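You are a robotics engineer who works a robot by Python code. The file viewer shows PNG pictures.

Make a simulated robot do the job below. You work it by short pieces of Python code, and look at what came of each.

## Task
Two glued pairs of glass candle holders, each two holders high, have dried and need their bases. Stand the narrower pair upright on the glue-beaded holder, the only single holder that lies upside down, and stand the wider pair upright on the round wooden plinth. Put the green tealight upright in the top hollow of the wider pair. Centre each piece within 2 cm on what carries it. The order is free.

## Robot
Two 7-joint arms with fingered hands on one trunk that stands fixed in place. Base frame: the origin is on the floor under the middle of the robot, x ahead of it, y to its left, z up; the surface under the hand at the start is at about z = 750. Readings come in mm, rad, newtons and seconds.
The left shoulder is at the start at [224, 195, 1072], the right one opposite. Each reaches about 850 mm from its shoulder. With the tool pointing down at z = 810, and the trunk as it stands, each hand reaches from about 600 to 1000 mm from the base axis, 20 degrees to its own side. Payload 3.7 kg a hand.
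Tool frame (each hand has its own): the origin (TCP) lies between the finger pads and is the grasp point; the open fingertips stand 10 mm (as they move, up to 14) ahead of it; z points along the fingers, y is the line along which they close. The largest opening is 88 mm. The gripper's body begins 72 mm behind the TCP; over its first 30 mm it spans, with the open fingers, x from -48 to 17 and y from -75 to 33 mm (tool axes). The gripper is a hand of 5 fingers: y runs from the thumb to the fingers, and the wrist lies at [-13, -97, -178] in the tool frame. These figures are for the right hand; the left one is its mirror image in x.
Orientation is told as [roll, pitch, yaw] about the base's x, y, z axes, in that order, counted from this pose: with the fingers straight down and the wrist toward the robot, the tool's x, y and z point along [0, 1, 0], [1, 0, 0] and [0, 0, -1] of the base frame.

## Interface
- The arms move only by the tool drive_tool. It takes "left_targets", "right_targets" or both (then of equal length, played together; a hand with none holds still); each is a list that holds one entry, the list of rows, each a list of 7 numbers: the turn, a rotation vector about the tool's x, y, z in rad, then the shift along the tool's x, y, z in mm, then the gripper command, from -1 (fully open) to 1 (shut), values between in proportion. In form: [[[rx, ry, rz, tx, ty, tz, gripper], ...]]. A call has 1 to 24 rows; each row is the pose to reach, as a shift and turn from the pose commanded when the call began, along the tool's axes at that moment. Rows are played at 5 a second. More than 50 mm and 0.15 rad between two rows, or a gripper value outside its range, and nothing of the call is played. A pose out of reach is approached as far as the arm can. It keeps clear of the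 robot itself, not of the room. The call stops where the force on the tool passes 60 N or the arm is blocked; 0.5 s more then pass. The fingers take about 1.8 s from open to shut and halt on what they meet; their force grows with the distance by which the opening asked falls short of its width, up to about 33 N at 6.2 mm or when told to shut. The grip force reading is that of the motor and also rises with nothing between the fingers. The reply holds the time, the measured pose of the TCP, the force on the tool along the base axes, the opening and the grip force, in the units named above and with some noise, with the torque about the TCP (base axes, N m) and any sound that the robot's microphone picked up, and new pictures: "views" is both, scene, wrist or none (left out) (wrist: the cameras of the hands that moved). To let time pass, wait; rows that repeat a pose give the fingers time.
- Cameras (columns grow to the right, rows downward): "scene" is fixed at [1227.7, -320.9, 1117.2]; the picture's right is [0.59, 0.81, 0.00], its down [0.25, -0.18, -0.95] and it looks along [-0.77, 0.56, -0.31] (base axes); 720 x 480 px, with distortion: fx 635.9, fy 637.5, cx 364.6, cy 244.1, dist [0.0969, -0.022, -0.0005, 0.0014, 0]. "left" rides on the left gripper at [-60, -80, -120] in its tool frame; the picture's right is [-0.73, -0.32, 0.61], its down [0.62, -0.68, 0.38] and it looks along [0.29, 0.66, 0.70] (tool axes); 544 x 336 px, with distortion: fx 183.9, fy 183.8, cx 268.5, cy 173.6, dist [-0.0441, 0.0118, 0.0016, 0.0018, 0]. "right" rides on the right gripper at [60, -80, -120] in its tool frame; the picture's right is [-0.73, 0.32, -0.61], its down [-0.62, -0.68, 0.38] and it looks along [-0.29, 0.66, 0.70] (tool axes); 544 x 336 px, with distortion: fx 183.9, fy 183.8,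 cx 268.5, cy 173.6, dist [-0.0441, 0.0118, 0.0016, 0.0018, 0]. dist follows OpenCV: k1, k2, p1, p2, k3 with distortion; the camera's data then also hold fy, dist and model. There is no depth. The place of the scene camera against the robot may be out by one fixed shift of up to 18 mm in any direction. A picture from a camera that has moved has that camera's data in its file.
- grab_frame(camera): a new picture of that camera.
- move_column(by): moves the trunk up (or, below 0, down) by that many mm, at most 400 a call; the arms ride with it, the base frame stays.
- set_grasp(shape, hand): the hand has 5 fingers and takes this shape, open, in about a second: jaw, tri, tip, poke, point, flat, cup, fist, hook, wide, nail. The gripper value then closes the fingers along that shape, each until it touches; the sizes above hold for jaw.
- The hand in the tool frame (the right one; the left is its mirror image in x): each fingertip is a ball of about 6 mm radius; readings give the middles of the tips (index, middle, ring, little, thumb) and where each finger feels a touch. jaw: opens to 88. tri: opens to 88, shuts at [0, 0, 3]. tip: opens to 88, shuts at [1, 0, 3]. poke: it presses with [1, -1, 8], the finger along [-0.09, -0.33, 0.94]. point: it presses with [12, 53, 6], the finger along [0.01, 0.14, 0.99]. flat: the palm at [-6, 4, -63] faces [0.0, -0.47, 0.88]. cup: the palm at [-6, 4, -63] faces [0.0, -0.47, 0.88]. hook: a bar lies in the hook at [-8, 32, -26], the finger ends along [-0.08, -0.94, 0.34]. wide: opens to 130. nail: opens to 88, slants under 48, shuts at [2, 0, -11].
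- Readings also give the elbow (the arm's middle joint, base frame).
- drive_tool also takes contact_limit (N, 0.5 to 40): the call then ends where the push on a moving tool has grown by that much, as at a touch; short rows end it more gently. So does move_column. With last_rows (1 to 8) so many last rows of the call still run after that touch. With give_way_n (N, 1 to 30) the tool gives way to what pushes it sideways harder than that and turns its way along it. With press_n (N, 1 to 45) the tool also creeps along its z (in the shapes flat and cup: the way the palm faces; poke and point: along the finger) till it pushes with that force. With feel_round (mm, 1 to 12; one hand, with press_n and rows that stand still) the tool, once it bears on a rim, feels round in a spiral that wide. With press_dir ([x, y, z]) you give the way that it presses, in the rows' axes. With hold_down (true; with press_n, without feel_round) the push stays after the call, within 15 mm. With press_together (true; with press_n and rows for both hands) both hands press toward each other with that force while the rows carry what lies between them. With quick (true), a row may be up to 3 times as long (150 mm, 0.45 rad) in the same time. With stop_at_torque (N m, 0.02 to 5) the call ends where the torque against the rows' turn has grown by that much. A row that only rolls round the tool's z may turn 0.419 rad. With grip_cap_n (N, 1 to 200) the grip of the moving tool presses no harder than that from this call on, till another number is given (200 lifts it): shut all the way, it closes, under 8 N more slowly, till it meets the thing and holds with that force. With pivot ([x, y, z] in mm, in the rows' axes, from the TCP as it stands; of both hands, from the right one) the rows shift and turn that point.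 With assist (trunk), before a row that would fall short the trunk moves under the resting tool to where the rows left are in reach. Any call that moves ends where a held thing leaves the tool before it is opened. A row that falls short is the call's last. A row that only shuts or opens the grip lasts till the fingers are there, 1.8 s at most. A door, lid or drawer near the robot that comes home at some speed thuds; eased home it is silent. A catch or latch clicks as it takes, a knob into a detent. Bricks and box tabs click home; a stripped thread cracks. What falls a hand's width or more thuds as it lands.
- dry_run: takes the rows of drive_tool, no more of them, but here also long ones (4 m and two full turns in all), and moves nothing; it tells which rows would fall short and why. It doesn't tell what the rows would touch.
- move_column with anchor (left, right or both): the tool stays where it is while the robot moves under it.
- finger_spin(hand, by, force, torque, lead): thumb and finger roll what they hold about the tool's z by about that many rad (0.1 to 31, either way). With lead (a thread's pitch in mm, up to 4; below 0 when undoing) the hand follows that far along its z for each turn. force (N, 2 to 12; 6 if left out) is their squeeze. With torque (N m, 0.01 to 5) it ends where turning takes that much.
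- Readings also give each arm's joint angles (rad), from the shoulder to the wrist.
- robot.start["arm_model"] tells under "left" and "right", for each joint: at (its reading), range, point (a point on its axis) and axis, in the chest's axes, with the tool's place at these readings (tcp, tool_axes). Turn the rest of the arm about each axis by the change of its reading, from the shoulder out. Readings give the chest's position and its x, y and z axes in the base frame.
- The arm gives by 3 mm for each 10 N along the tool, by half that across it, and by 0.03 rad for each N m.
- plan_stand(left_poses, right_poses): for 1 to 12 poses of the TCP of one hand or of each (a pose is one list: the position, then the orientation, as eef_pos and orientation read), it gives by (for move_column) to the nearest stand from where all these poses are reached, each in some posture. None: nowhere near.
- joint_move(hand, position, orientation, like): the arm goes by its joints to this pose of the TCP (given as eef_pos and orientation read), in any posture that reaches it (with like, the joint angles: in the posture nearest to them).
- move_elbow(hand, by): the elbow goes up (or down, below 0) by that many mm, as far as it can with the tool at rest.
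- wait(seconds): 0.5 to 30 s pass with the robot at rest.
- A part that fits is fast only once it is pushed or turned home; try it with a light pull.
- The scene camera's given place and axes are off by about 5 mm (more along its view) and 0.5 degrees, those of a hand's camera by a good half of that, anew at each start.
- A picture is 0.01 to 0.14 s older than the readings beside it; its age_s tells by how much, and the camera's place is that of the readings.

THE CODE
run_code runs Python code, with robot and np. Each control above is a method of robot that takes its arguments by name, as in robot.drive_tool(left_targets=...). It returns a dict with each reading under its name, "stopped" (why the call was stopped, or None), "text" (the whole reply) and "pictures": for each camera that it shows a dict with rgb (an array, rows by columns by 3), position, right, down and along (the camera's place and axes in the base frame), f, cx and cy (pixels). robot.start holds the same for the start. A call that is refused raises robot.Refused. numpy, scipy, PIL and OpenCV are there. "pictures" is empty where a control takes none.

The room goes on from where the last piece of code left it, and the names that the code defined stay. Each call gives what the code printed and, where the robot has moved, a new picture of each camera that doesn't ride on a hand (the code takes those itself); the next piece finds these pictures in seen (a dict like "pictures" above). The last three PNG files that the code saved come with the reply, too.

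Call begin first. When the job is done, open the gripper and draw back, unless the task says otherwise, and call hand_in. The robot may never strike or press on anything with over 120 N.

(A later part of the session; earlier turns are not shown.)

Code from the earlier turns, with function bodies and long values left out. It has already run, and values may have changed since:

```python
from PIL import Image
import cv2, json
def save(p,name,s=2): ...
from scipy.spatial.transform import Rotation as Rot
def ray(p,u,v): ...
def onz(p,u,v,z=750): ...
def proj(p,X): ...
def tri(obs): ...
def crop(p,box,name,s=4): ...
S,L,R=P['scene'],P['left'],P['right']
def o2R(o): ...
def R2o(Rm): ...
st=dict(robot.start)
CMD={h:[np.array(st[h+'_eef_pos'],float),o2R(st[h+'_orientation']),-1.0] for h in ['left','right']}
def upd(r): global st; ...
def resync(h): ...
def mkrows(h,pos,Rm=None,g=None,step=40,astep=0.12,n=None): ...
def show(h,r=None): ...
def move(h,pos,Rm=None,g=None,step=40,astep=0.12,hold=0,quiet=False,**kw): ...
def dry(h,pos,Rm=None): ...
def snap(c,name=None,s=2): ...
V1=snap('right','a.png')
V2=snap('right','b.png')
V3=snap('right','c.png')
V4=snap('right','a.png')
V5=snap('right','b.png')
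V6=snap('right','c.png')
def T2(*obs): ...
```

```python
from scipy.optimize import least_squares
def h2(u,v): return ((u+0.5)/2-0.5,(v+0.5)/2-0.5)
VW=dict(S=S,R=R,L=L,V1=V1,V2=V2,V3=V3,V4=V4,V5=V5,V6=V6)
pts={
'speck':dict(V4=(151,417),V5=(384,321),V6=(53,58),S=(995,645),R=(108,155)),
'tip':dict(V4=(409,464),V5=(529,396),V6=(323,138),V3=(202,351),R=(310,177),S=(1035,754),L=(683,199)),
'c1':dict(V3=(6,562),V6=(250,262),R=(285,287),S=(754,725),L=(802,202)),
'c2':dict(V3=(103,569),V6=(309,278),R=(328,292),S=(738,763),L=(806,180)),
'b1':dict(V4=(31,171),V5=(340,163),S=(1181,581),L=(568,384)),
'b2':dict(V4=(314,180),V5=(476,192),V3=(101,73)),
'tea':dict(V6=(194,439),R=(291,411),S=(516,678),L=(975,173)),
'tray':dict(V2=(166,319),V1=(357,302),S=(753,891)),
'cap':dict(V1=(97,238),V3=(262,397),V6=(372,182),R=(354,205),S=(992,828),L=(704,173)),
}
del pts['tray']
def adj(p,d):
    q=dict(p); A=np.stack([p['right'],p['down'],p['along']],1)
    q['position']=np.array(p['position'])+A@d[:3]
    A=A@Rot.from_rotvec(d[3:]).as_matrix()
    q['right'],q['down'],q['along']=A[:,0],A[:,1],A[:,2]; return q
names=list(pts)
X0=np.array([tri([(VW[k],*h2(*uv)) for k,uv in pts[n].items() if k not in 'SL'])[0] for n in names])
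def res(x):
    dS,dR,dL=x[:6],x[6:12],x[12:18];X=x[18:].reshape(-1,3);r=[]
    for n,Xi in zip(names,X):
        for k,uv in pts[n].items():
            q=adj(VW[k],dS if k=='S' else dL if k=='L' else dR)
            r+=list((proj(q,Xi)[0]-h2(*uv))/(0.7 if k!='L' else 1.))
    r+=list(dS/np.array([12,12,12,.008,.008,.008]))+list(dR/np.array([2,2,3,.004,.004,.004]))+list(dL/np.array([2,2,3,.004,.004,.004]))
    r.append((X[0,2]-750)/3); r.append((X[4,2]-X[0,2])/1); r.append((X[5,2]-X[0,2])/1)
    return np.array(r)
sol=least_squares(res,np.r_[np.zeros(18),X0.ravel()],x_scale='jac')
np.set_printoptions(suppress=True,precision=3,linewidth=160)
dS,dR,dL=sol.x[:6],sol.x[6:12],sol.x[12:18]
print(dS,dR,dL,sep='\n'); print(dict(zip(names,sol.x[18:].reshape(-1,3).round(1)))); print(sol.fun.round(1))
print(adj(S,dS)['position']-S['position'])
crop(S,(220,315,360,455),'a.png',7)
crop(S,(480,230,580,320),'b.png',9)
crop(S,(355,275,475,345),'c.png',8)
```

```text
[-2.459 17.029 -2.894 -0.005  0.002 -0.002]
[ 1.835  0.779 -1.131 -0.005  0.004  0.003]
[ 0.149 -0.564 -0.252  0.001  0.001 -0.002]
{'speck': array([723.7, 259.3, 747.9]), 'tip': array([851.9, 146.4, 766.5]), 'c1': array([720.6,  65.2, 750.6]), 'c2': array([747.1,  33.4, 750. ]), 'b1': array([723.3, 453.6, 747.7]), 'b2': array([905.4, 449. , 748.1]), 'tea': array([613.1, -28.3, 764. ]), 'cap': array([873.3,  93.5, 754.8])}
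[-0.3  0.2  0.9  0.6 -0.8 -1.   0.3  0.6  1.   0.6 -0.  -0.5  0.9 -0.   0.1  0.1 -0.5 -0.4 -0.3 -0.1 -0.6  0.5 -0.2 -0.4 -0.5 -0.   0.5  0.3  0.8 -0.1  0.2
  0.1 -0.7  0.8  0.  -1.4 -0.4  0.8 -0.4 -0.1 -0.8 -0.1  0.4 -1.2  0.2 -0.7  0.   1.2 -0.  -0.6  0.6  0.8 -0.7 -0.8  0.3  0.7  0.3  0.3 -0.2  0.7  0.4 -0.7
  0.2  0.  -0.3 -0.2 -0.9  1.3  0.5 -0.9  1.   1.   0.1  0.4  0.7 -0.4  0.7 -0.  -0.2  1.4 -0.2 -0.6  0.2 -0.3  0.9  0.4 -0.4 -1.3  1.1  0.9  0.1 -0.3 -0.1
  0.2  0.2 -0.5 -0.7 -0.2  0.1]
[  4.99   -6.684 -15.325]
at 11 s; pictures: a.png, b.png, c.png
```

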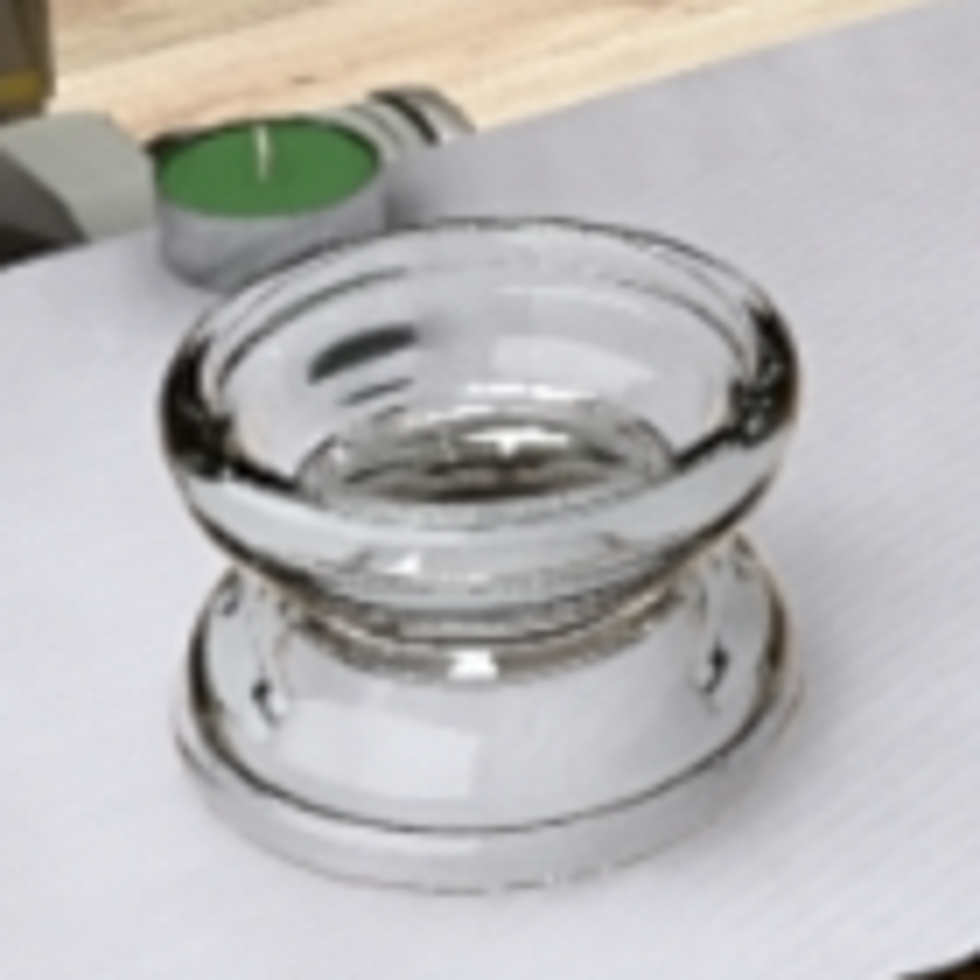

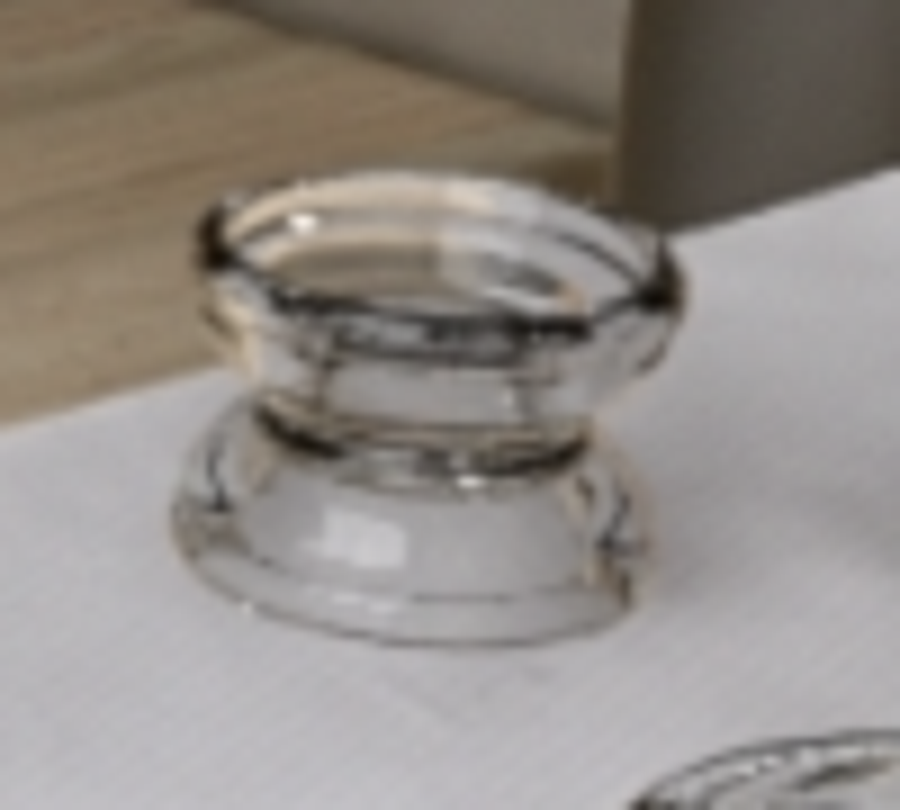

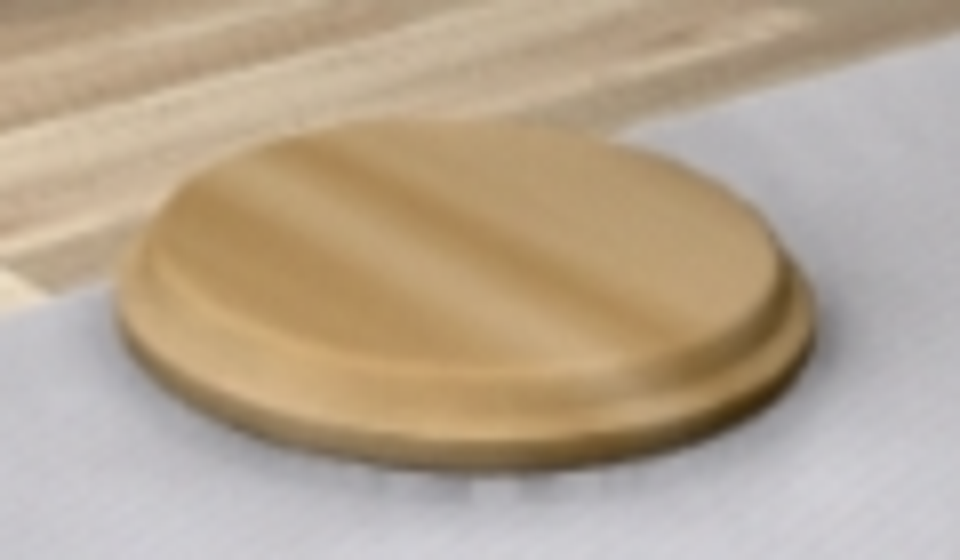

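```python
def A_(p,c): return adj(p,{'scene':dS,'right':dR,'left':dL}[c])
Sa=A_(S,'scene'); Ra_={k:A_(VW[k],'right') for k in ['R','V1','V2','V3','V4','V5','V6']}
def cp(pl,box,s): return [(box[0]+(u+.5)/s-.5,box[1]+(v+.5)/s-.5) for u,v in pl]
TH=np.linspace(0,2*np.pi,720,endpoint=False)
def circ(c,r,th=TH): return np.array(c)+np.stack([r*np.cos(th),r*np.sin(th),0*th],1)
def fitc(obs,x0,rt=0,fix={}):
    rays=[ray(p,u,v) for p,pl in obs for u,v in pl]
    free=[i for i in range(4) if i not in fix]
    def full(y):
        x=np.array(x0,float); x[free]=y
        for i,v in fix.items(): x[i]=v
        return x
    def f(y):
        x=full(y); C=circ(x[:3],x[3]-rt); out=[]
        for o,d in rays:
            w=C-o; dist=np.linalg.norm(w-np.outer(w@d,d),axis=1).min()
            q=o+d*(x[2]-o[2])/d[2]; sg=1 if np.linalg.norm(q[:2]-x[:2])>x[3]-rt else -1
            out.append(sg*dist-rt)
        return np.array(out)
    s=least_squares(f,np.array(x0,float)[free],diff_step=1e-4)
    return full(s.x).round(1),s.fun.round(1)
wS=cp([(160,410),(185,345),(260,275),(380,230),(500,217),(620,230),(730,278),(790,340),(800,385),(172,462)],(220,315),7)
w6=cp([(720,215),(740,145),(800,98),(860,88),(940,112),(1010,185),(1035,260),(1010,335),(940,380),(880,388),(800,355),(742,285)],(60,130),6)
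w1=[h2(*a) for a in [(25,490),(50,435),(100,405),(155,396),(205,410),(226,448),(205,495),(150,528),(90,537),(42,522)]]
print('wide top',fitc([(Sa,wS),(Ra_['V6'],w6),(Ra_['V1'],w1)],[745,-60,800,44],4.5))
wb=cp([(172,725),(200,790),(290,860),(400,888),(500,892),(620,865),(730,805),(795,725),(803,690)],(220,315),7)
print('wide bottom',fitc([(Sa,wb)],[745,-60,753,44],4.5,{2:752.5}))
nS=cp([(195,240),(225,200),(320,175),(420,170),(540,185),(640,228),(685,285)],(480,230),9)
n5=cp([(184,135),(205,92),(265,72),(330,85),(395,130),(428,195),(410,240),(340,268),(270,250),(205,190)],(95,60),5)
print('narrow top',fitc([(Sa,nS),(Ra_['V5'],n5)],[670,370,800,38],4.))
nb=cp([(170,520),(195,575),(290,625),(420,647),(540,640),(625,605),(657,545)],(480,230),9)
print('narrow bottom',fitc([(Sa,nb)],[670,370,753,38],4.,{2:752}))
pS=cp([(152,250),(200,175),(300,130),(420,118),(600,138),(720,190),(780,265),(720,335),(600,368),(450,372),(300,345),(200,300)],(355,275),8)
p5=cp([(97,750),(130,660),(210,595),(300,570),(400,597),(465,670),(480,740),(440,820),(350,880),(250,895),(160,865),(110,805)],(95,60),5)
print('plinth top',fitc([(Sa,pS),(Ra_['V5'],p5)],[635,185,765,50],0))
pb=cp([(115,305),(150,375),(270,445),(400,468),(520,470),(660,445),(780,385),(817,325)],(355,275),8)
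print('plinth bot',fitc([(Sa,pb)],[635,185,748,55],0,{2:748}))
tS=cp([(156,180),(190,138),(270,118),(345,128),(385,163),(340,202),(250,218),(185,208)],(220,315),7)
t6=cp([(102,550),(140,480),(240,445),(315,465),(344,525),(300,595),(210,633),(135,612)],(60,130),6)
print('tea top',fitc([(Sa,tS),(Ra_['V6'],t6)],[613,-28,765,19],0))
tb=cp([(160,255),(185,280),(220,292)],(220,315),7)
print('tea bot',fitc([(Sa,tb)],[613,-28,748,19],0,{0:613.,1:-28.,3:19}))
g4=cp([(312,280),(330,232),(420,198),(505,205),(535,290),(522,365),(450,398),(380,372),(325,325)],(130,150),10)
g3=[h2(*a) for a in [(83,236),(92,227),(118,224),(143,233),(151,247),(140,257),(112,260),(93,250)]]
print('glue',fitc([(Ra_['V4'],g4),(Ra_['V3'],g3)],[835,250,775,20],0))
b4=cp([(160,350),(200,235),(290,165),(400,145),(520,180),(590,260),(605,340),(570,440),(470,525),(350,548),(240,505),(180,440)],(130,150),10)
print('glue holder rim',fitc([(Ra_['V4'],b4)],[835,250,753,40],4,{2:752.5}))
crop(V3,(15,95,105,160),'a.png',10)
crop(V6,(80,0,160,60),'b.png',10)
crop(V2,(180,70,310,190),'c.png',7)
```

```text
wide top (array([755.5, -65.9, 799.9,  43.1]), array([ 0.7,  0.5,  1.1,  1. ,  0.6, -0. , -1.3, -1.3, -1.1,  0.4,  0.6,  0.6,  0.3,  0.2, -0.4, -1.9, -0.9, -0.9, -0.6,  0.8,  0.4, -0.4, -0.7,  0.4,  0.8,
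        0.9,  1.8,  1.2,  0. , -1.3, -0.9, -0.4]))
wide bottom (array([752.7, -65.7, 752.5,  43.3]), array([ 0.2, -0.3, -0.1, -0. ,  0.4,  0.1, -0.2,  0.1, -0. ]))
narrow top (array([674.5, 370.5, 798.3,  38.2]), array([-1. , -0.2, -0.1,  0.4,  0.5, -0.7, -0.8, -0.6, -0.1,  1.1,  1.5,  0.3, -0.5, -0.9,  1.8,  1.8, -0.8]))
narrow bottom (array([674.6, 369.5, 752. ,  37.7]), array([-0.3,  0.2,  0.6,  0.3, -0.2, -0.9,  0.6]))
plinth top (array([641.8, 184.6, 763.1,  51.1]), array([ 1. ,  0.1,  1.3,  1. ,  0.4, -0.7,  0.7,  1.1,  0.6,  0.2, -0.3, -0.3,  0.4, -1.3, -1.8,  0.2,  0.2, -0.3,  0.9, -1.2, -1.7, -0.2,  1. ,  0.7]))
plinth bot (array([638.6, 186.9, 748. ,  58.2]), array([-0.3, -0.4,  1.1,  0.6,  0.3, -0.7, -1.2,  1. ]))
tea top (array([614.5, -28.3, 765. ,  18.6]), array([ 0.4,  0.2,  0.1, -0.5,  0.1, -0.1, -0.1,  0.2, -0.2,  0.2,  0. ,  0.2, -0.1, -0.7,  0.4, -0.2]))
tea bot (array([613., -28., 751.,  19.]), array([-0.2, -0.1,  0.2]))
glue (array([842.6, 246.4, 779.5,  17.4]), array([ 0.7,  0.4, -1.4,  1.5, -2. ,  0.8,  1.4, -0.4,  0.3,  0.4,  0.3, -0.3,  0. ,  0.8, -0.4, -0.5, -1.9]))
glue holder rim (array([842.5, 247.9, 752.5,  35.9]), array([-0.9, -1.6, -0.7,  0.6,  1.9,  1. , -0.7, -2.1, -0.6,  1.5,  1.3,  0.7]))
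at 11 s; pictures: a.png, b.png, c.png
```

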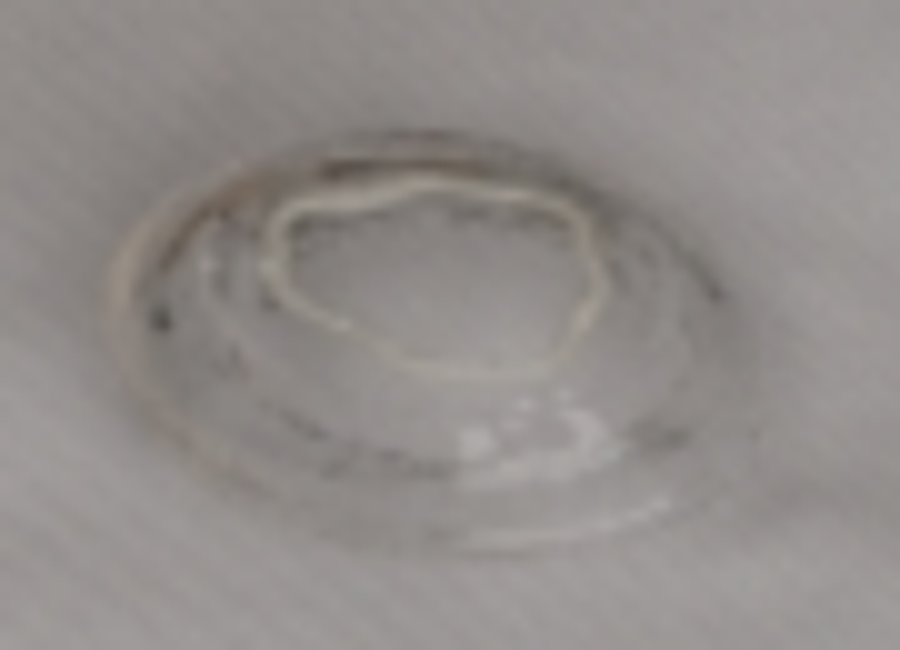

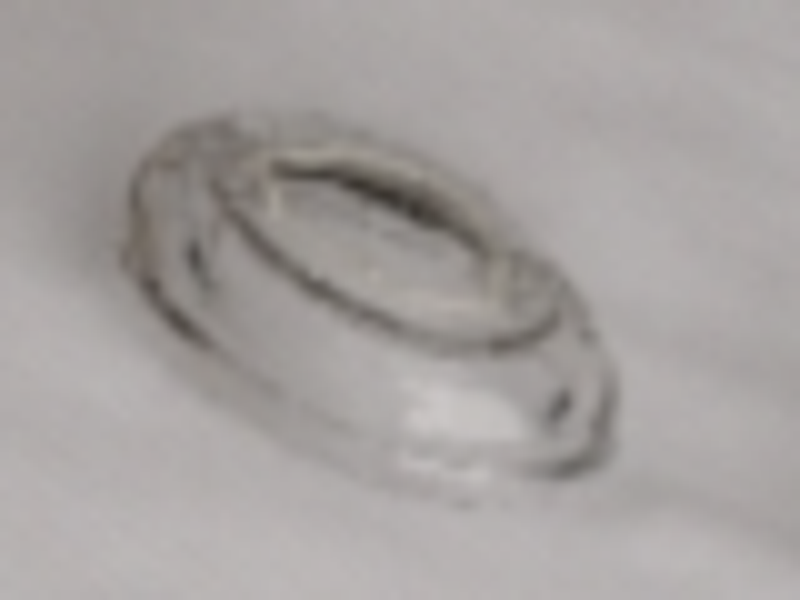

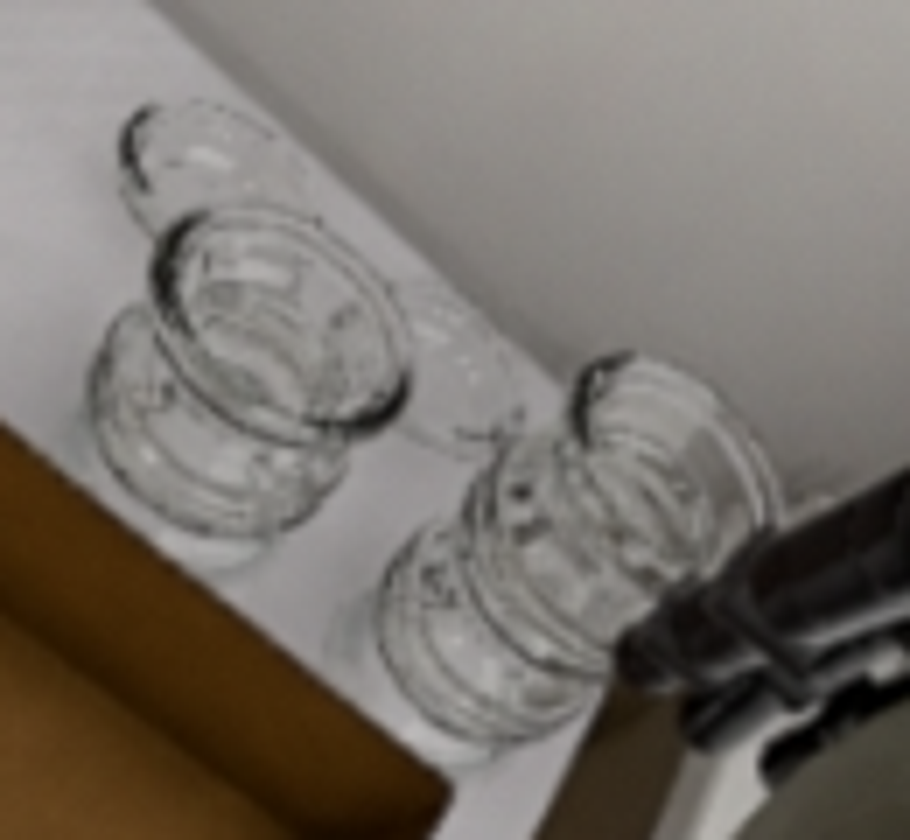

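```python
r=robot.set_grasp(shape='wide',hand='right'); upd(r); print(r['text'])
for g in [-1,-0.7,-0.5,-0.3,-0.1]:
    r=move('right',CMD['right'][0],g=g,hold=1,quiet=True); print(g,r['right_width'],r['right_fingertips'])
    if g==-0.3: p=snap('scene'); crop(p,(90,60,290,280),'a.png',4)
move('right',CMD['right'][0],g=-1)
for yaw in [0.3,0.6,0.9]:
    print(yaw); dry('right',[754,-66,800],o2R([0,0,yaw])); dry('right',[641,185,815],o2R([0,0,yaw])); dry('right',[614,-28,757],o2R([0,0,yaw]))
```

```text
time: 11.6
left_eef_pos: [486.1, 348.1, 1074.0]
left_orientation: [-0.001, 0.001, 0.001]
left_wrist_force: [0.2, 0.2, -0.2]
left_torque: [0.0, 0.0, -0.01]
left_width: 87.6
left_grip_force: 0.1
left_shape: jaw
left_fingertips: [[-5.0, 49.1, 1.3], [8.4, 50.1, 2.6], [22.8, 49.9, -0.1], [35.6, 48.0, -16.0], [-0.3, -50.5, 1.1]]
left_joint angles: [1.03, 1.3, 0.576, 2.379, 1.611, -1.976, 0.705]
left_elbow: [274.3, 518.9, 1012.6]
right_eef_pos: [678.0, -129.7, 941.0]
right_orientation: [0.001, -0.001, 0.197]
right_wrist_force: [0.9, -0.2, 0.6]
right_torque: [-0.02, 0.04, -0.01]
right_width: 128.6
right_grip_force: 0.0
right_shape: wide
right_fingertips: [[4.5, 67.6, -10.9], [-9.1, 70.6, -10.1], [-23.5, 69.3, -11.4], [-37.9, 62.8, -28.7], [-0.6, -69.6, -11.4]]
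right_joint angles: [2.257, 0.904, -1.478, 2.117, -2.032, 1.335, -2.079]
right_elbow: [451.1, -437.8, 1088.7]
trunk travel left (down, up): [-100.0, 316.0]
chest position: [208.2, 0.5, 1083.3]
chest axes: [[0.8043, 0.0, -0.5942], [0.0, 1.0, 0.0], [0.5942, 0.0, 0.8043]]
-1 129.2 [[5.5, 69.5, -12.2], [-9.2, 70.3, -10.8], [-23.2, 70.6, -13.6], [-38.0, 65.1, -30.5], [-0.3, -71.4, -12.3]]
-0.7 109.9 [[4.8, 61.8, -3.8], [-9.3, 60.8, -3.2], [-23.0, 62.1, -7.2], [-36.2, 57.9, -24.1], [-0.3, -60.8, -4.8]]
-0.5 96.9 [[5.5, 55.0, -0.2], [-8.9, 54.0, 0.9], [-23.1, 54.8, -2.6], [-35.9, 52.9, -20.3], [1.3, -54.6, -1.1]]
-0.3 82.4 [[4.9, 44.6, 4.7], [-9.0, 46.5, 2.6], [-23.4, 48.0, 0.2], [-35.6, 45.6, -14.8], [0.4, -47.2, 1.9]]
-0.1 76.4 [[5.3, 40.7, 4.8], [-8.2, 41.1, 2.6], [-23.4, 42.9, 1.0], [-35.5, 42.2, -13.5], [-0.1, -42.2, 2.7]]
right t 20.3 pos [677.8, -130.6, 940.1] ori [0.001, -0.001, 0.197] F [0.1, -0.7, -0.6] T [-0.03, -0.04, 0.02] w 129.5 gf 0.0 stop None
0.3
every row is in reach
right fingertips at the last pose, as now bent (base frame): [[820.0, -40.0, 813.0], [824.0, -54.0, 811.0], [829.0, -67.0, 814.0], [826.0, -83.0, 830.0], [686.0, -87.0, 813.0]]
every row is in reach
right fingertips at the last pose, as now bent (base frame): [[707.0, 211.0, 828.0], [712.0, 198.0, 826.0], [717.0, 185.0, 829.0], [713.0, 168.0, 845.0], [573.0, 164.0, 828.0]]
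every row is in reach
right fingertips at the last pose, as now bent (base frame): [[680.0, -2.0, 770.0], [684.0, -15.0, 768.0], [689.0, -28.0, 771.0], [686.0, -45.0, 787.0], [546.0, -49.0, 770.0]]
0.6
every row is in reach
right fingertips at the last pose, as now bent (base frame): [[809.0, -22.0, 813.0], [817.0, -33.0, 811.0], [826.0, -44.0, 814.0], [828.0, -61.0, 830.0], [695.0, -106.0, 813.0]]
every row is in reach
right fingertips at the last pose, as now bent (base frame): [[697.0, 229.0, 828.0], [705.0, 218.0, 826.0], [713.0, 207.0, 829.0], [715.0, 190.0, 845.0], [582.0, 145.0, 828.0]]
every row is in reach
right fingertips at the last pose, as now bent (base frame): [[670.0, 16.0, 770.0], [677.0, 5.0, 768.0], [686.0, -6.0, 771.0], [688.0, -23.0, 787.0], [555.0, -68.0, 770.0]]
0.9
every row is in reach
right fingertips at the last pose, as now bent (base frame): [[794.0, -7.0, 813.0], [805.0, -16.0, 811.0], [816.0, -24.0, 814.0], [823.0, -39.0, 830.0], [709.0, -121.0, 813.0]]
every row is in reach
right fingertips at the last pose, as now bent (base frame): [[681.0, 244.0, 828.0], [692.0, 235.0, 826.0], [704.0, 227.0, 829.0], [711.0, 212.0, 845.0], [597.0, 130.0, 828.0]]
every row is in reach
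right fingertips at the last pose, as now bent (base frame): [[654.0, 31.0, 770.0], [665.0, 22.0, 768.0], [677.0, 14.0, 771.0], [683.0, -1.0, 787.0], [569.0, -83.0, 770.0]]
at 20 s; pictures: scene, a.png
```

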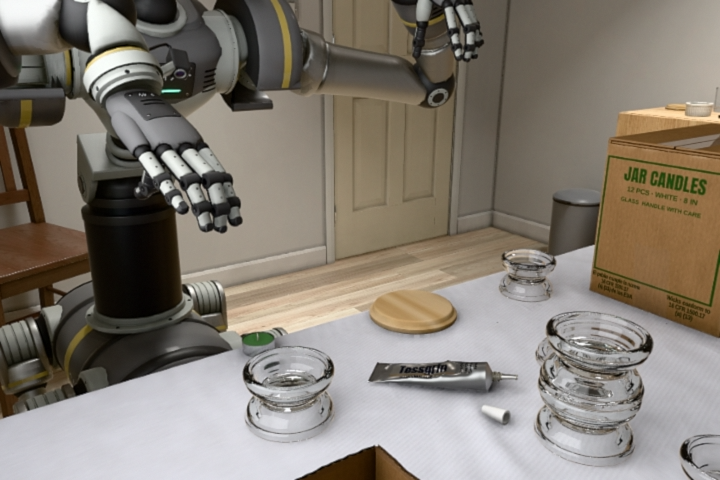

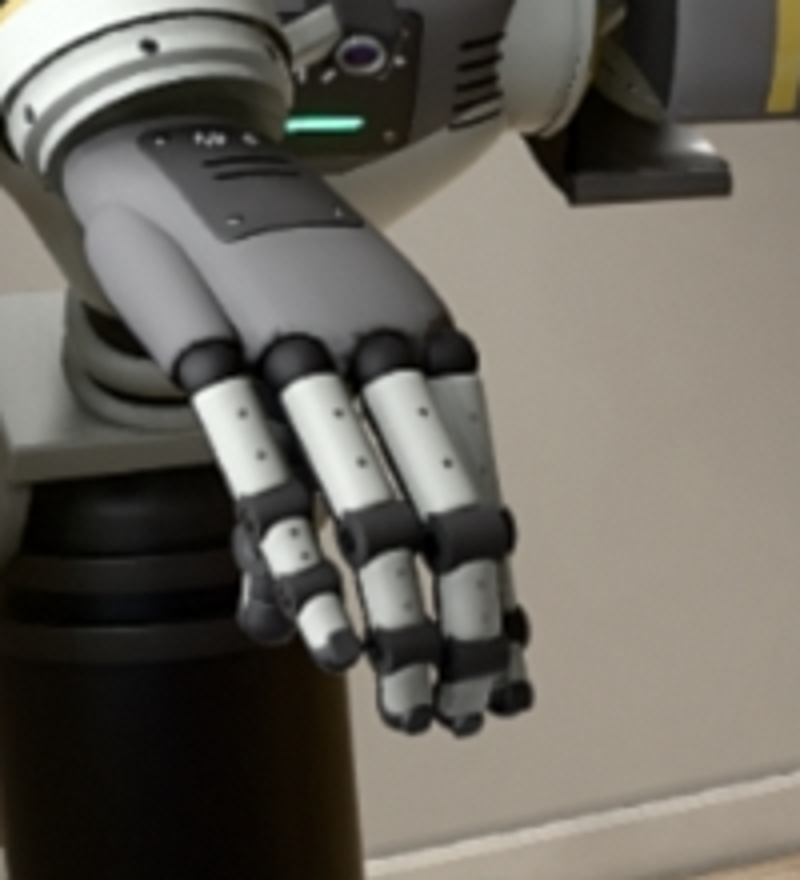

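```python
Rw=o2R([0,0,0.7])
Wc=np.array([754.5,-66,800.])
def tcp_for(c,Rm,xoff): return np.array(c,float)-Rm[:,0]*xoff
pg=tcp_for(Wc,Rw,-3.5)
move('right',[pg[0],pg[1],900],Rw,g=-0.75)
move('right',[pg[0],pg[1],835],Rw,hold=2,step=20,contact_limit=5)
print(st['right_fingertips'])
def overlay(p,name,circles=[],points=[],box=None,s=4):
    im=Image.fromarray(p['rgb']); box=box or (0,0,im.width,im.height)
    im=np.array(im.crop(box).resize(((box[2]-box[0])*s,(box[3]-box[1])*s),Image.BICUBIC))
    def f(X): return ((proj(p,X)+.5-np.array(box[:2]))*s-.5)
    for c,r in circles:
        for q in f(circ(c,r,TH[::12])): cv2.circle(im,(int(round(q[0])),int(round(q[1]))),1,(255,0,0),-1)
    for X in points:
        q=f(X)[0]; cv2.circle(im,(int(round(q[0])),int(round(q[1]))),3,(0,255,255),-1)
    Image.fromarray(im).save(name)
def tips(h): return np.array(st[h+'_eef_pos'])+np.array(st[h+'_fingertips'])@o2R(st[h+'_orientation']).T
def sn(c): return A_(snap(c),c)
ps=sn('scene'); pr=sn('right')
overlay(ps,'a.png',[(Wc,43.2)],tips('right'),(170,220,400,460),4)
overlay(pr,'b.png',[(Wc,43.2)],tips('right'),(120,100,360,336),4)
```

```text
right t 21.9 pos [751.9, -64.2, 901.3] ori [0.003, -0.004, 0.697] F [-0.1, 0.4, 0.4] T [0.01, 0.04, 0.0] w 110.8 gf 0.0 stop None
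right t 25.0 pos [752.6, -64.3, 834.7] ori [0.002, -0.003, 0.698] F [0.6, -0.1, 0.6] T [-0.01, -0.03, -0.03] w 114.7 gf 0.0 stop None
[[5.2, 61.6, -5.3], [-8.8, 62.5, -4.9], [-22.5, 63.2, -7.6], [-37.3, 59.9, -24.9], [-0.5, -62.3, -5.9]]
at 25 s; pictures: scene, a.png, b.png
```

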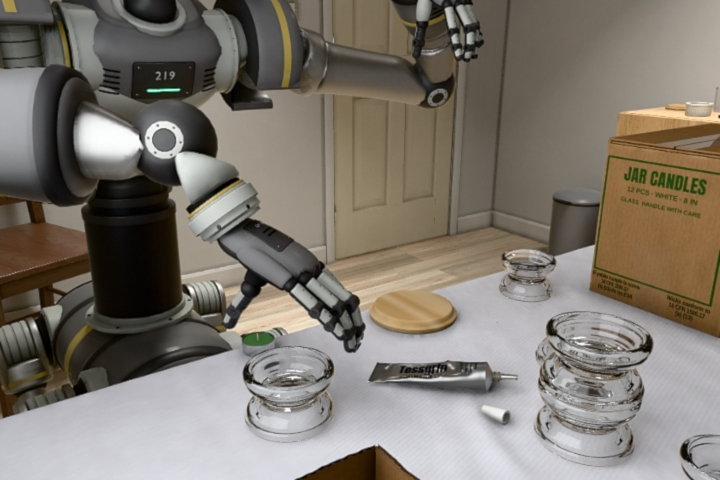

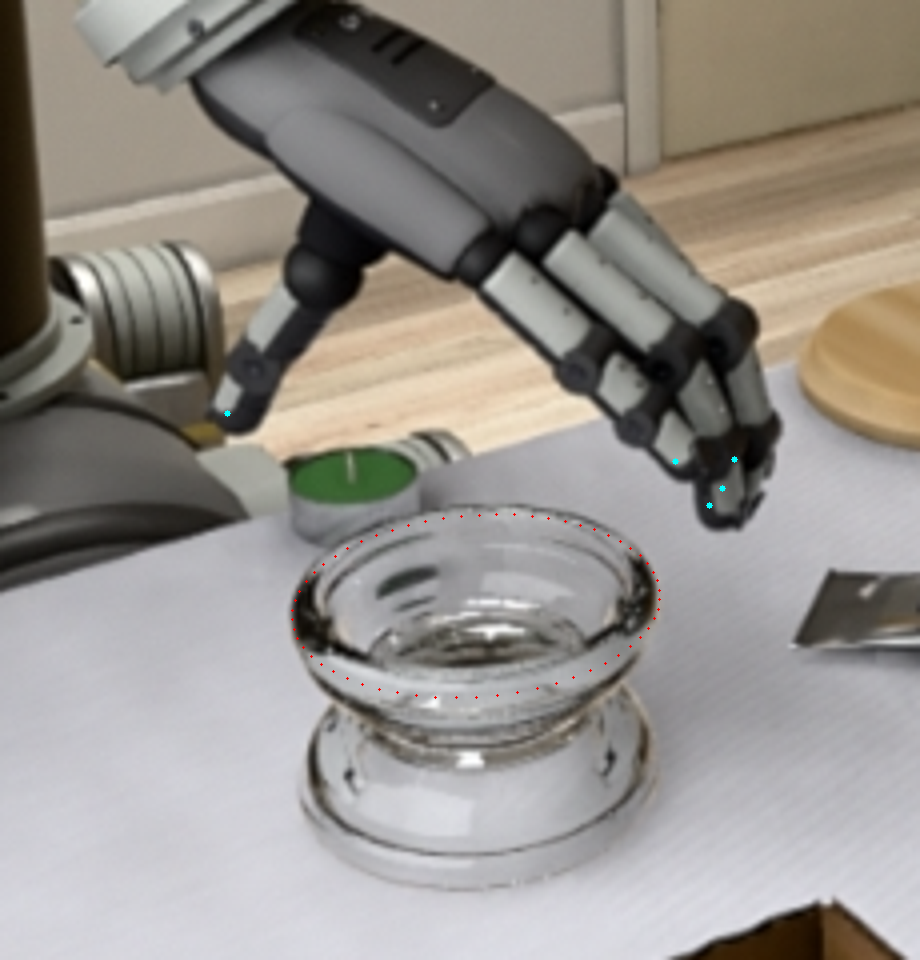

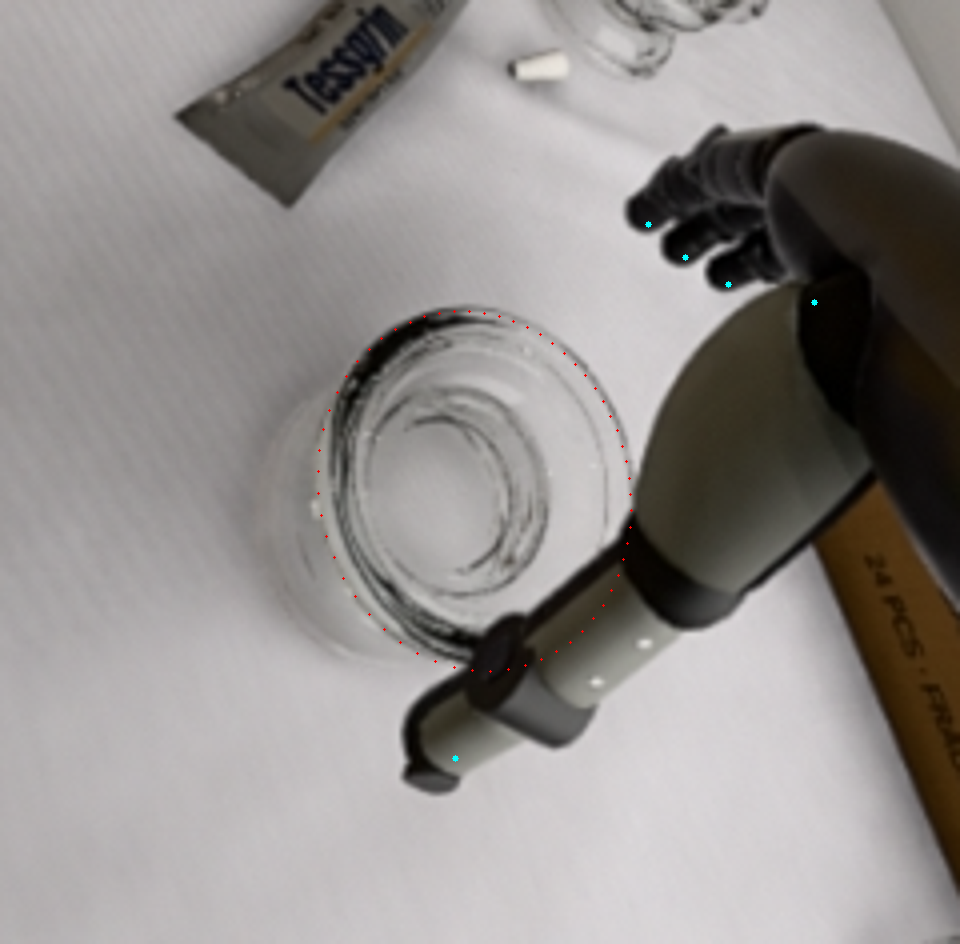

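```python
pg=tcp_for([755,-66,798],Rw,-3.5)
move('right',pg,Rw,hold=1,step=12,contact_limit=4)
r=move('right',pg,Rw,g=-0.5,hold=1); print(r['right_fingertips'])
r=move('right',pg,Rw,g=0.2,hold=4,grip_cap_n=14); print(r['text'])
ps=sn('scene'); pr=sn('right')
overlay(ps,'a.png',[(Wc,43.2)],tips('right'),(170,240,400,460),4)
overlay(pr,'b.png',[(Wc,43.2)],tips('right'),(120,100,360,336),4)
```

```text
right t 26.8 pos [753.8, -63.0, 797.4] ori [0.002, -0.003, 0.698] F [0.6, -0.8, 0.1] T [0.01, -0.04, 0.01] w 114.7 gf 0.0 stop None
right t 28.3 pos [753.8, -63.0, 797.4] ori [0.002, -0.003, 0.698] F [-0.5, -0.9, -0.4] T [0.01, 0.0, 0.01] w 97.2 gf 0.1 stop None
[[4.8, 52.6, -0.8], [-9.0, 54.2, 1.3], [-23.1, 55.4, -2.4], [-36.9, 53.0, -20.4], [-0.5, -52.5, -0.5]]
right t 30.3 pos [752.4, -62.9, 798.7] ori [0.005, 0.003, 0.696] F [-0.2, 0.7, 2.5] T [-0.17, 0.11, -0.04] w 78.6 gf 14.0 stop None
time: 30.3
left_eef_pos: [485.9, 348.1, 1074.0]
left_orientation: [-0.001, 0.001, 0.001]
left_wrist_force: [0.1, 0.4, 0.4]
left_mean force: [0.0, -0.01, -0.05]
left_torque: [0.0, 0.02, -0.01]
left_width: 87.6
left_grip_force: 0.1
left_shape: jaw
left_fingertips: [[-5.0, 49.1, 1.3], [8.4, 50.1, 2.6], [22.8, 49.9, -0.1], [35.6, 48.0, -16.0], [-0.3, -50.5, 1.1]]
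left_joint angles: [1.03, 1.3, 0.576, 2.379, 1.611, -1.976, 0.705]
left_elbow: [274.9, 518.4, 1014.5]
right_eef_pos: [752.4, -62.9, 798.7]
right_orientation: [0.005, 0.003, 0.696]
right_wrist_force: [-0.2, 0.7, 2.5]
right_mean force: [-0.41, -0.13, 0.81]
right_torque: [-0.17, 0.11, -0.04]
right_width: 78.6
right_grip_force: 14.0
right_shape: wide
right_fingertips: [[5.5, 40.2, 2.9], [-8.3, 41.9, 3.4], [-22.1, 39.8, 0.9], [-35.0, 32.0, -9.1], [1.8, -51.2, 1.3]]
right_touch: [[5.3, 36.9, 0.4], [-8.3, 37.9, 2.0], [-22.4, 35.5, 0.4], -, [-0.1, -46.5, -3.1]]
right_joint angles: [2.014, 0.665, -1.585, 1.662, -1.979, 0.848, -2.724]
right_elbow: [501.3, -377.7, 1018.9]
right joints allow a turn about the tool's z of: [3.316, -0.175]
trunk travel left (down, up): [-100.0, 316.0]
chest position: [208.5, 0.1, 1083.9]
chest axes: [[0.8045, 0.0, -0.594], [0.0, 1.0, -0.0001], [0.594, 0.0, 0.8045]]
at 30 s; pictures: scene, a.png, b.png
```

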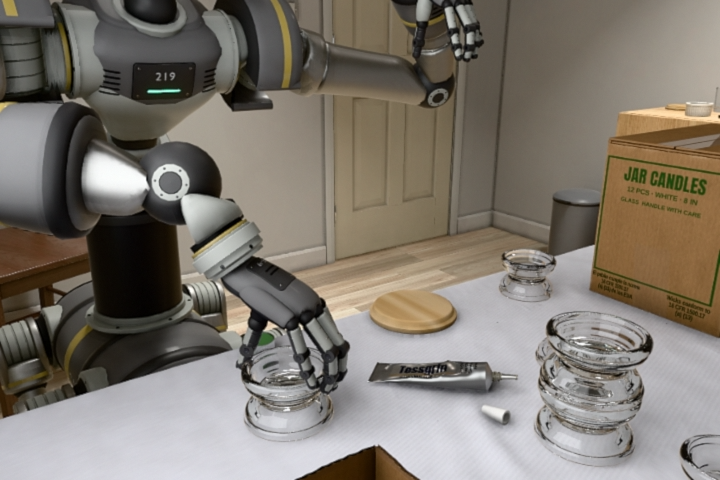

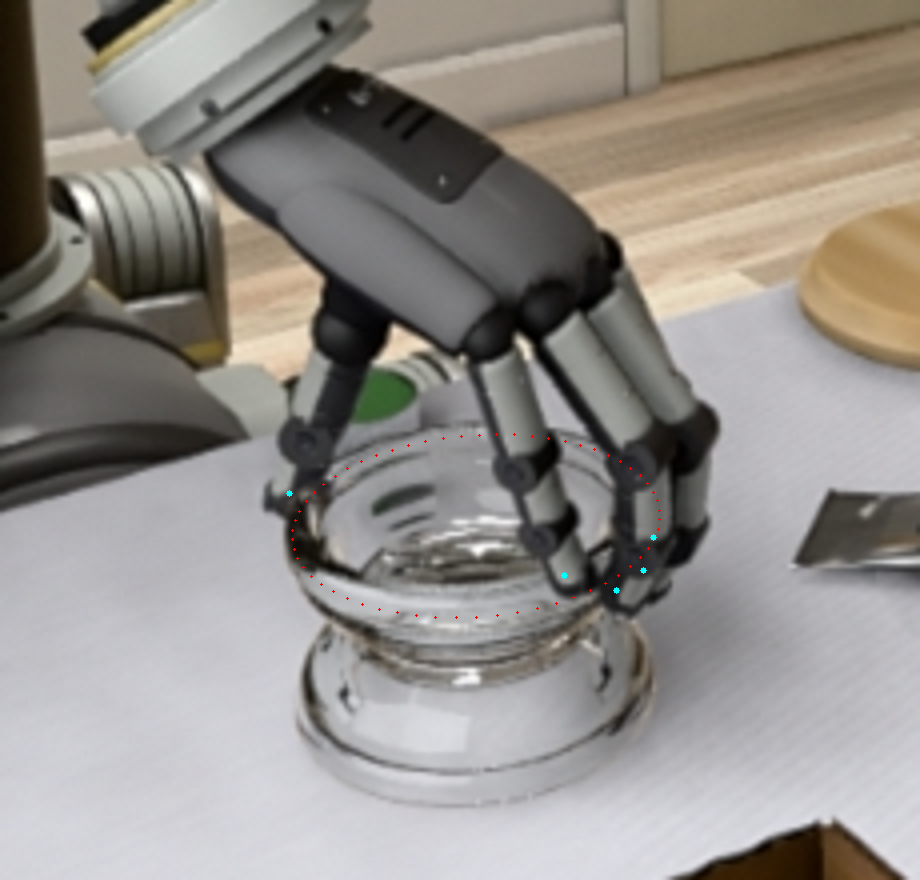

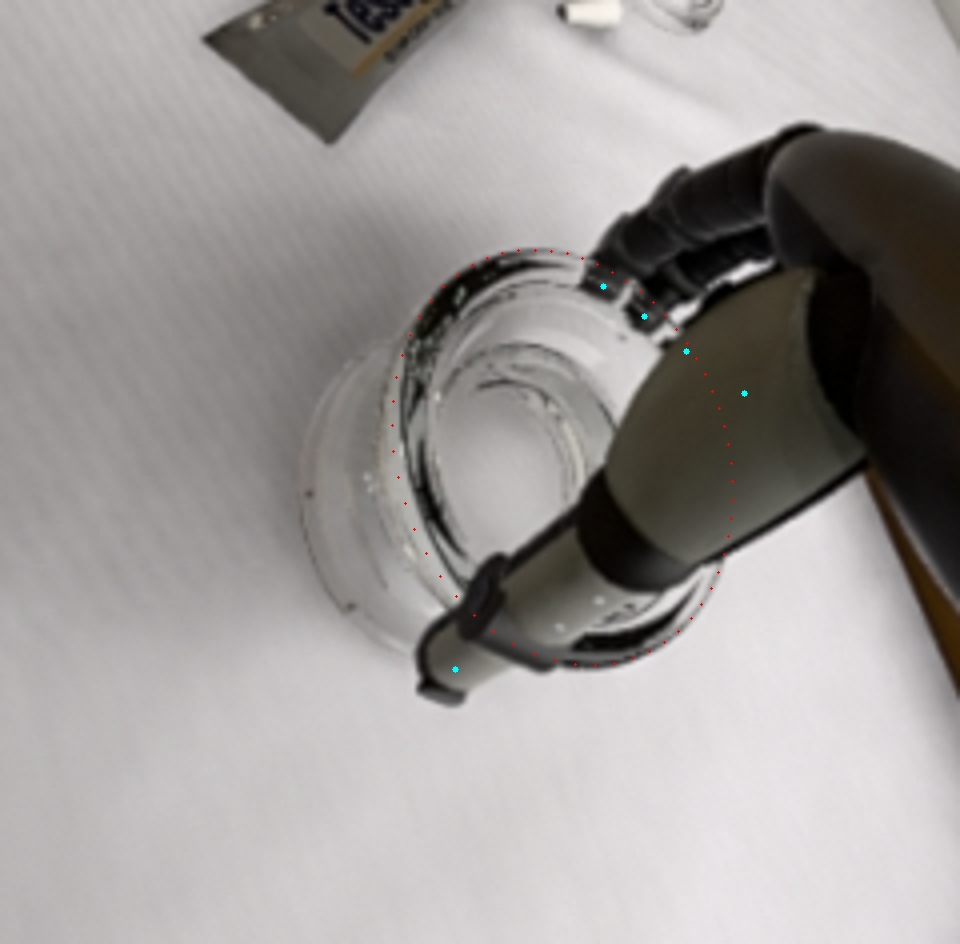

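```python
r=move('right',pg+[0,0,24],Rw,step=6,hold=3); print(r['right_mean force'],r['right_fingertips'],r['right_touch'])
ps=sn('scene'); pr=sn('right')
overlay(ps,'a.png',[(Wc+[0,0,24],43.2),([753,-66,752.5+24],43.2)],tips('right'),(170,230,400,460),4)
overlay(pr,'b.png',[(Wc+[0,0,24],43.2),([753,-66,752.5+24],43.2)],tips('right'),(120,100,360,336),4)
```

```text
!! off 1.7778954130776843 0.004897344994994959
time: 31.8
left_eef_pos: [486.0, 348.0, 1074.0]
left_orientation: [-0.001, 0.001, 0.001]
left_wrist_force: [-0.7, -0.1, 0.5]
left_mean force: [-0.49, -0.09, -0.62]
left_torque: [0.0, 0.01, 0.01]
left_width: 87.6
left_grip_force: 0.1
left_shape: jaw
left_fingertips: [[-5.0, 49.1, 1.3], [8.4, 50.1, 2.6], [22.8, 49.9, -0.1], [35.6, 48.0, -16.0], [-0.3, -50.5, 1.1]]
left_joint angles: [1.03, 1.3, 0.576, 2.379, 1.613, -1.976, 0.705]
left_elbow: [274.9, 518.4, 1014.5]
right_eef_pos: [751.4, -62.2, 822.3]
right_orientation: [0.002, -0.004, 0.698]
right_wrist_force: [0.5, 0.1, -0.4]
right_mean force: [0.41, -0.64, 0.3]
right_torque: [0.01, -0.01, 0.01]
right_width: 32.2
right_grip_force: 14.8
right_shape: wide
right_fingertips: [[4.5, 21.1, 3.7], [-9.3, 27.4, 2.9], [-23.0, 33.4, 0.0], [-34.8, 30.7, -9.0], [0.7, -13.3, 0.7]]
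right_joint angles: [2.049, 0.675, -1.564, 1.688, -1.951, 0.881, -2.726]
right_elbow: [498.9, -380.0, 1026.5]
right joints allow a turn about the tool's z of: [3.316, -0.175]
trunk travel left (down, up): [-100.0, 315.0]
chest position: [208.7, 0.0, 1083.9]
chest axes: [[0.8044, 0.0, -0.5941], [0.0, 1.0, 0.0], [0.5941, 0.0, 0.8044]]
stopped in row 6 (right hand): the held thing left the tool; the commanded pose is now the measured one
right t 31.8 pos [751.4, -62.2, 822.3] ori [0.002, -0.004, 0.698] F [0.5, 0.1, -0.4] T [0.01, -0.01, 0.01] w 32.2 gf 14.8 stop stopped in row 6 (right hand): the held thing left the tool; the commanded pose is now the measured one
Traceback (most recent call last):
  File "code12", line 2, in <module>
    r=move('right',pg+[0,0,24],Rw,step=6,hold=3); print(r['right_mean force'],r['right_fingertips'],r['right_touch'])
                                                                                                    ~^^^^^^^^^^^^^^^
KeyError: 'right_touch'
at 32 s; pictures: scene
```

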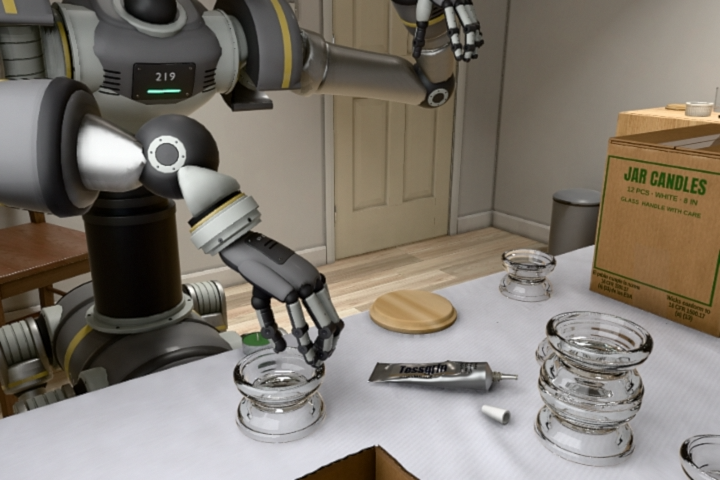

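```python
move('right',CMD['right'][0]+[0,0,50],g=-0.4,step=15)
move('right',[760,-40,930],o2R([0,0,0.95]),g=-1)
ims=[];SH={}
for shp in ['jaw','tri','tip']:
    r=robot.set_grasp(shape=shp,hand='right'); upd(r); CMD['right'][2]=-1
    for g in [-1,-0.2]:
        r=move('right',CMD['right'][0],g=g,hold=2,quiet=True); print(shp,g,r['right_width'],r['right_fingertips'])
        p=sn('scene'); SH[shp,g]=(p,np.array(r['right_eef_pos']),o2R(r['right_orientation']))
        ims.append(np.array(Image.fromarray(p['rgb']).crop((210,110,390,280)).resize((540,510),Image.BICUBIC)))
Image.fromarray(np.vstack([np.hstack(ims[0::2]),np.hstack(ims[1::2])])).save('a.png')
crop(p,(210,315,350,455),'b.png',7); S2=p
```

```text
right t 33.7 pos [751.9, -62.2, 872.8] ori [0.004, -0.002, 0.698] F [0.0, -0.3, -1.2] T [0.0, -0.01, 0.02] w 90.5 gf 0.0 stop None
!! off 17.434161866863555 0.07508357944772605
time: 34.9
left_eef_pos: [485.9, 348.1, 1074.1]
left_orientation: [-0.001, 0.001, 0.001]
left_wrist_force: [0.3, 0.9, -0.2]
left_torque: [0.02, -0.03, -0.04]
left_width: 87.6
left_grip_force: 0.1
left_shape: jaw
left_fingertips: [[-5.0, 49.1, 1.3], [8.4, 50.1, 2.6], [22.8, 49.9, -0.1], [35.6, 48.0, -16.0], [-0.3, -50.5, 1.1]]
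left_joint angles: [1.026, 1.297, 0.574, 2.379, 1.607, -1.976, 0.703]
left_elbow: [274.8, 519.9, 1012.0]
right_eef_pos: [757.5, -46.7, 914.1]
right_orientation: [0.002, -0.003, 0.875]
right_wrist_force: [0.3, 0.4, 0.3]
right_torque: [0.0, 0.01, 0.01]
right_width: 129.6
right_grip_force: 0.1
right_shape: wide
right_fingertips: [[4.7, 70.4, -13.1], [-9.1, 70.6, -11.3], [-23.3, 71.3, -13.6], [-38.2, 66.0, -31.9], [0.2, -70.2, -13.7]]
right_joint angles: [2.248, 0.635, -1.578, 1.616, -1.613, 0.942, -3.009]
right_elbow: [508.3, -369.1, 1083.9]
right hand out of reach, approached as far as the arm can: row 3 (row 3: joint 7 at its end (1 is at the shoulder); short by 18.0 mm and 0.07 rad)
right joints allow a turn about the tool's z of: [3.142, 0.0]
trunk travel left (down, up): [-100.0, 315.0]
chest position: [207.2, 0.1, 1084.8]
chest axes: [[0.8061, 0.0, -0.5917], [0.0, 1.0, -0.0001], [0.5917, 0.0001, 0.8061]]
right t 34.9 pos [757.5, -46.7, 914.1] ori [0.002, -0.003, 0.875] F [0.3, 0.4, 0.3] T [0.0, 0.01, 0.01] w 129.6 gf 0.1 stop None
jaw -1 81.6 [[5.5, 46.8, 3.0], [-9.2, 49.7, 2.7], [-22.5, 50.2, -0.1], [-36.0, 48.7, -17.1], [-0.2, -49.7, 0.6]]
jaw -0.2 52.8 [[4.5, 31.6, 3.0], [-9.2, 33.0, 2.9], [-23.5, 32.9, -0.3], [-36.0, 35.0, -9.5], [0.1, -31.2, 3.2]]
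tri -1 86.8 [[7.1, 48.3, 2.7], [-7.7, 49.4, 3.2], [-20.8, -6.5, -46.1], [-30.5, -6.6, -51.7], [-0.3, -51.3, 1.2]]
tri -0.2 52.2 [[6.8, 32.7, 3.2], [-6.7, 33.3, 2.8], [-20.8, -6.5, -46.1], [-30.0, -6.9, -51.4], [0.0, -31.4, 3.3]]
tip -1 80.1 [[-0.3, 46.7, 2.7], [-6.8, -2.7, -39.2], [-20.8, -6.5, -46.1], [-30.0, -6.9, -51.4], [0.7, -50.8, 1.4]]
tip -0.2 50.7 [[-0.6, 32.2, 2.8], [-6.8, -2.7, -39.2], [-22.2, -5.5, -44.9], [-29.9, -6.9, -51.3], [-0.6, -31.9, 2.2]]
at 46 s; pictures: scene, a.png, b.png
```

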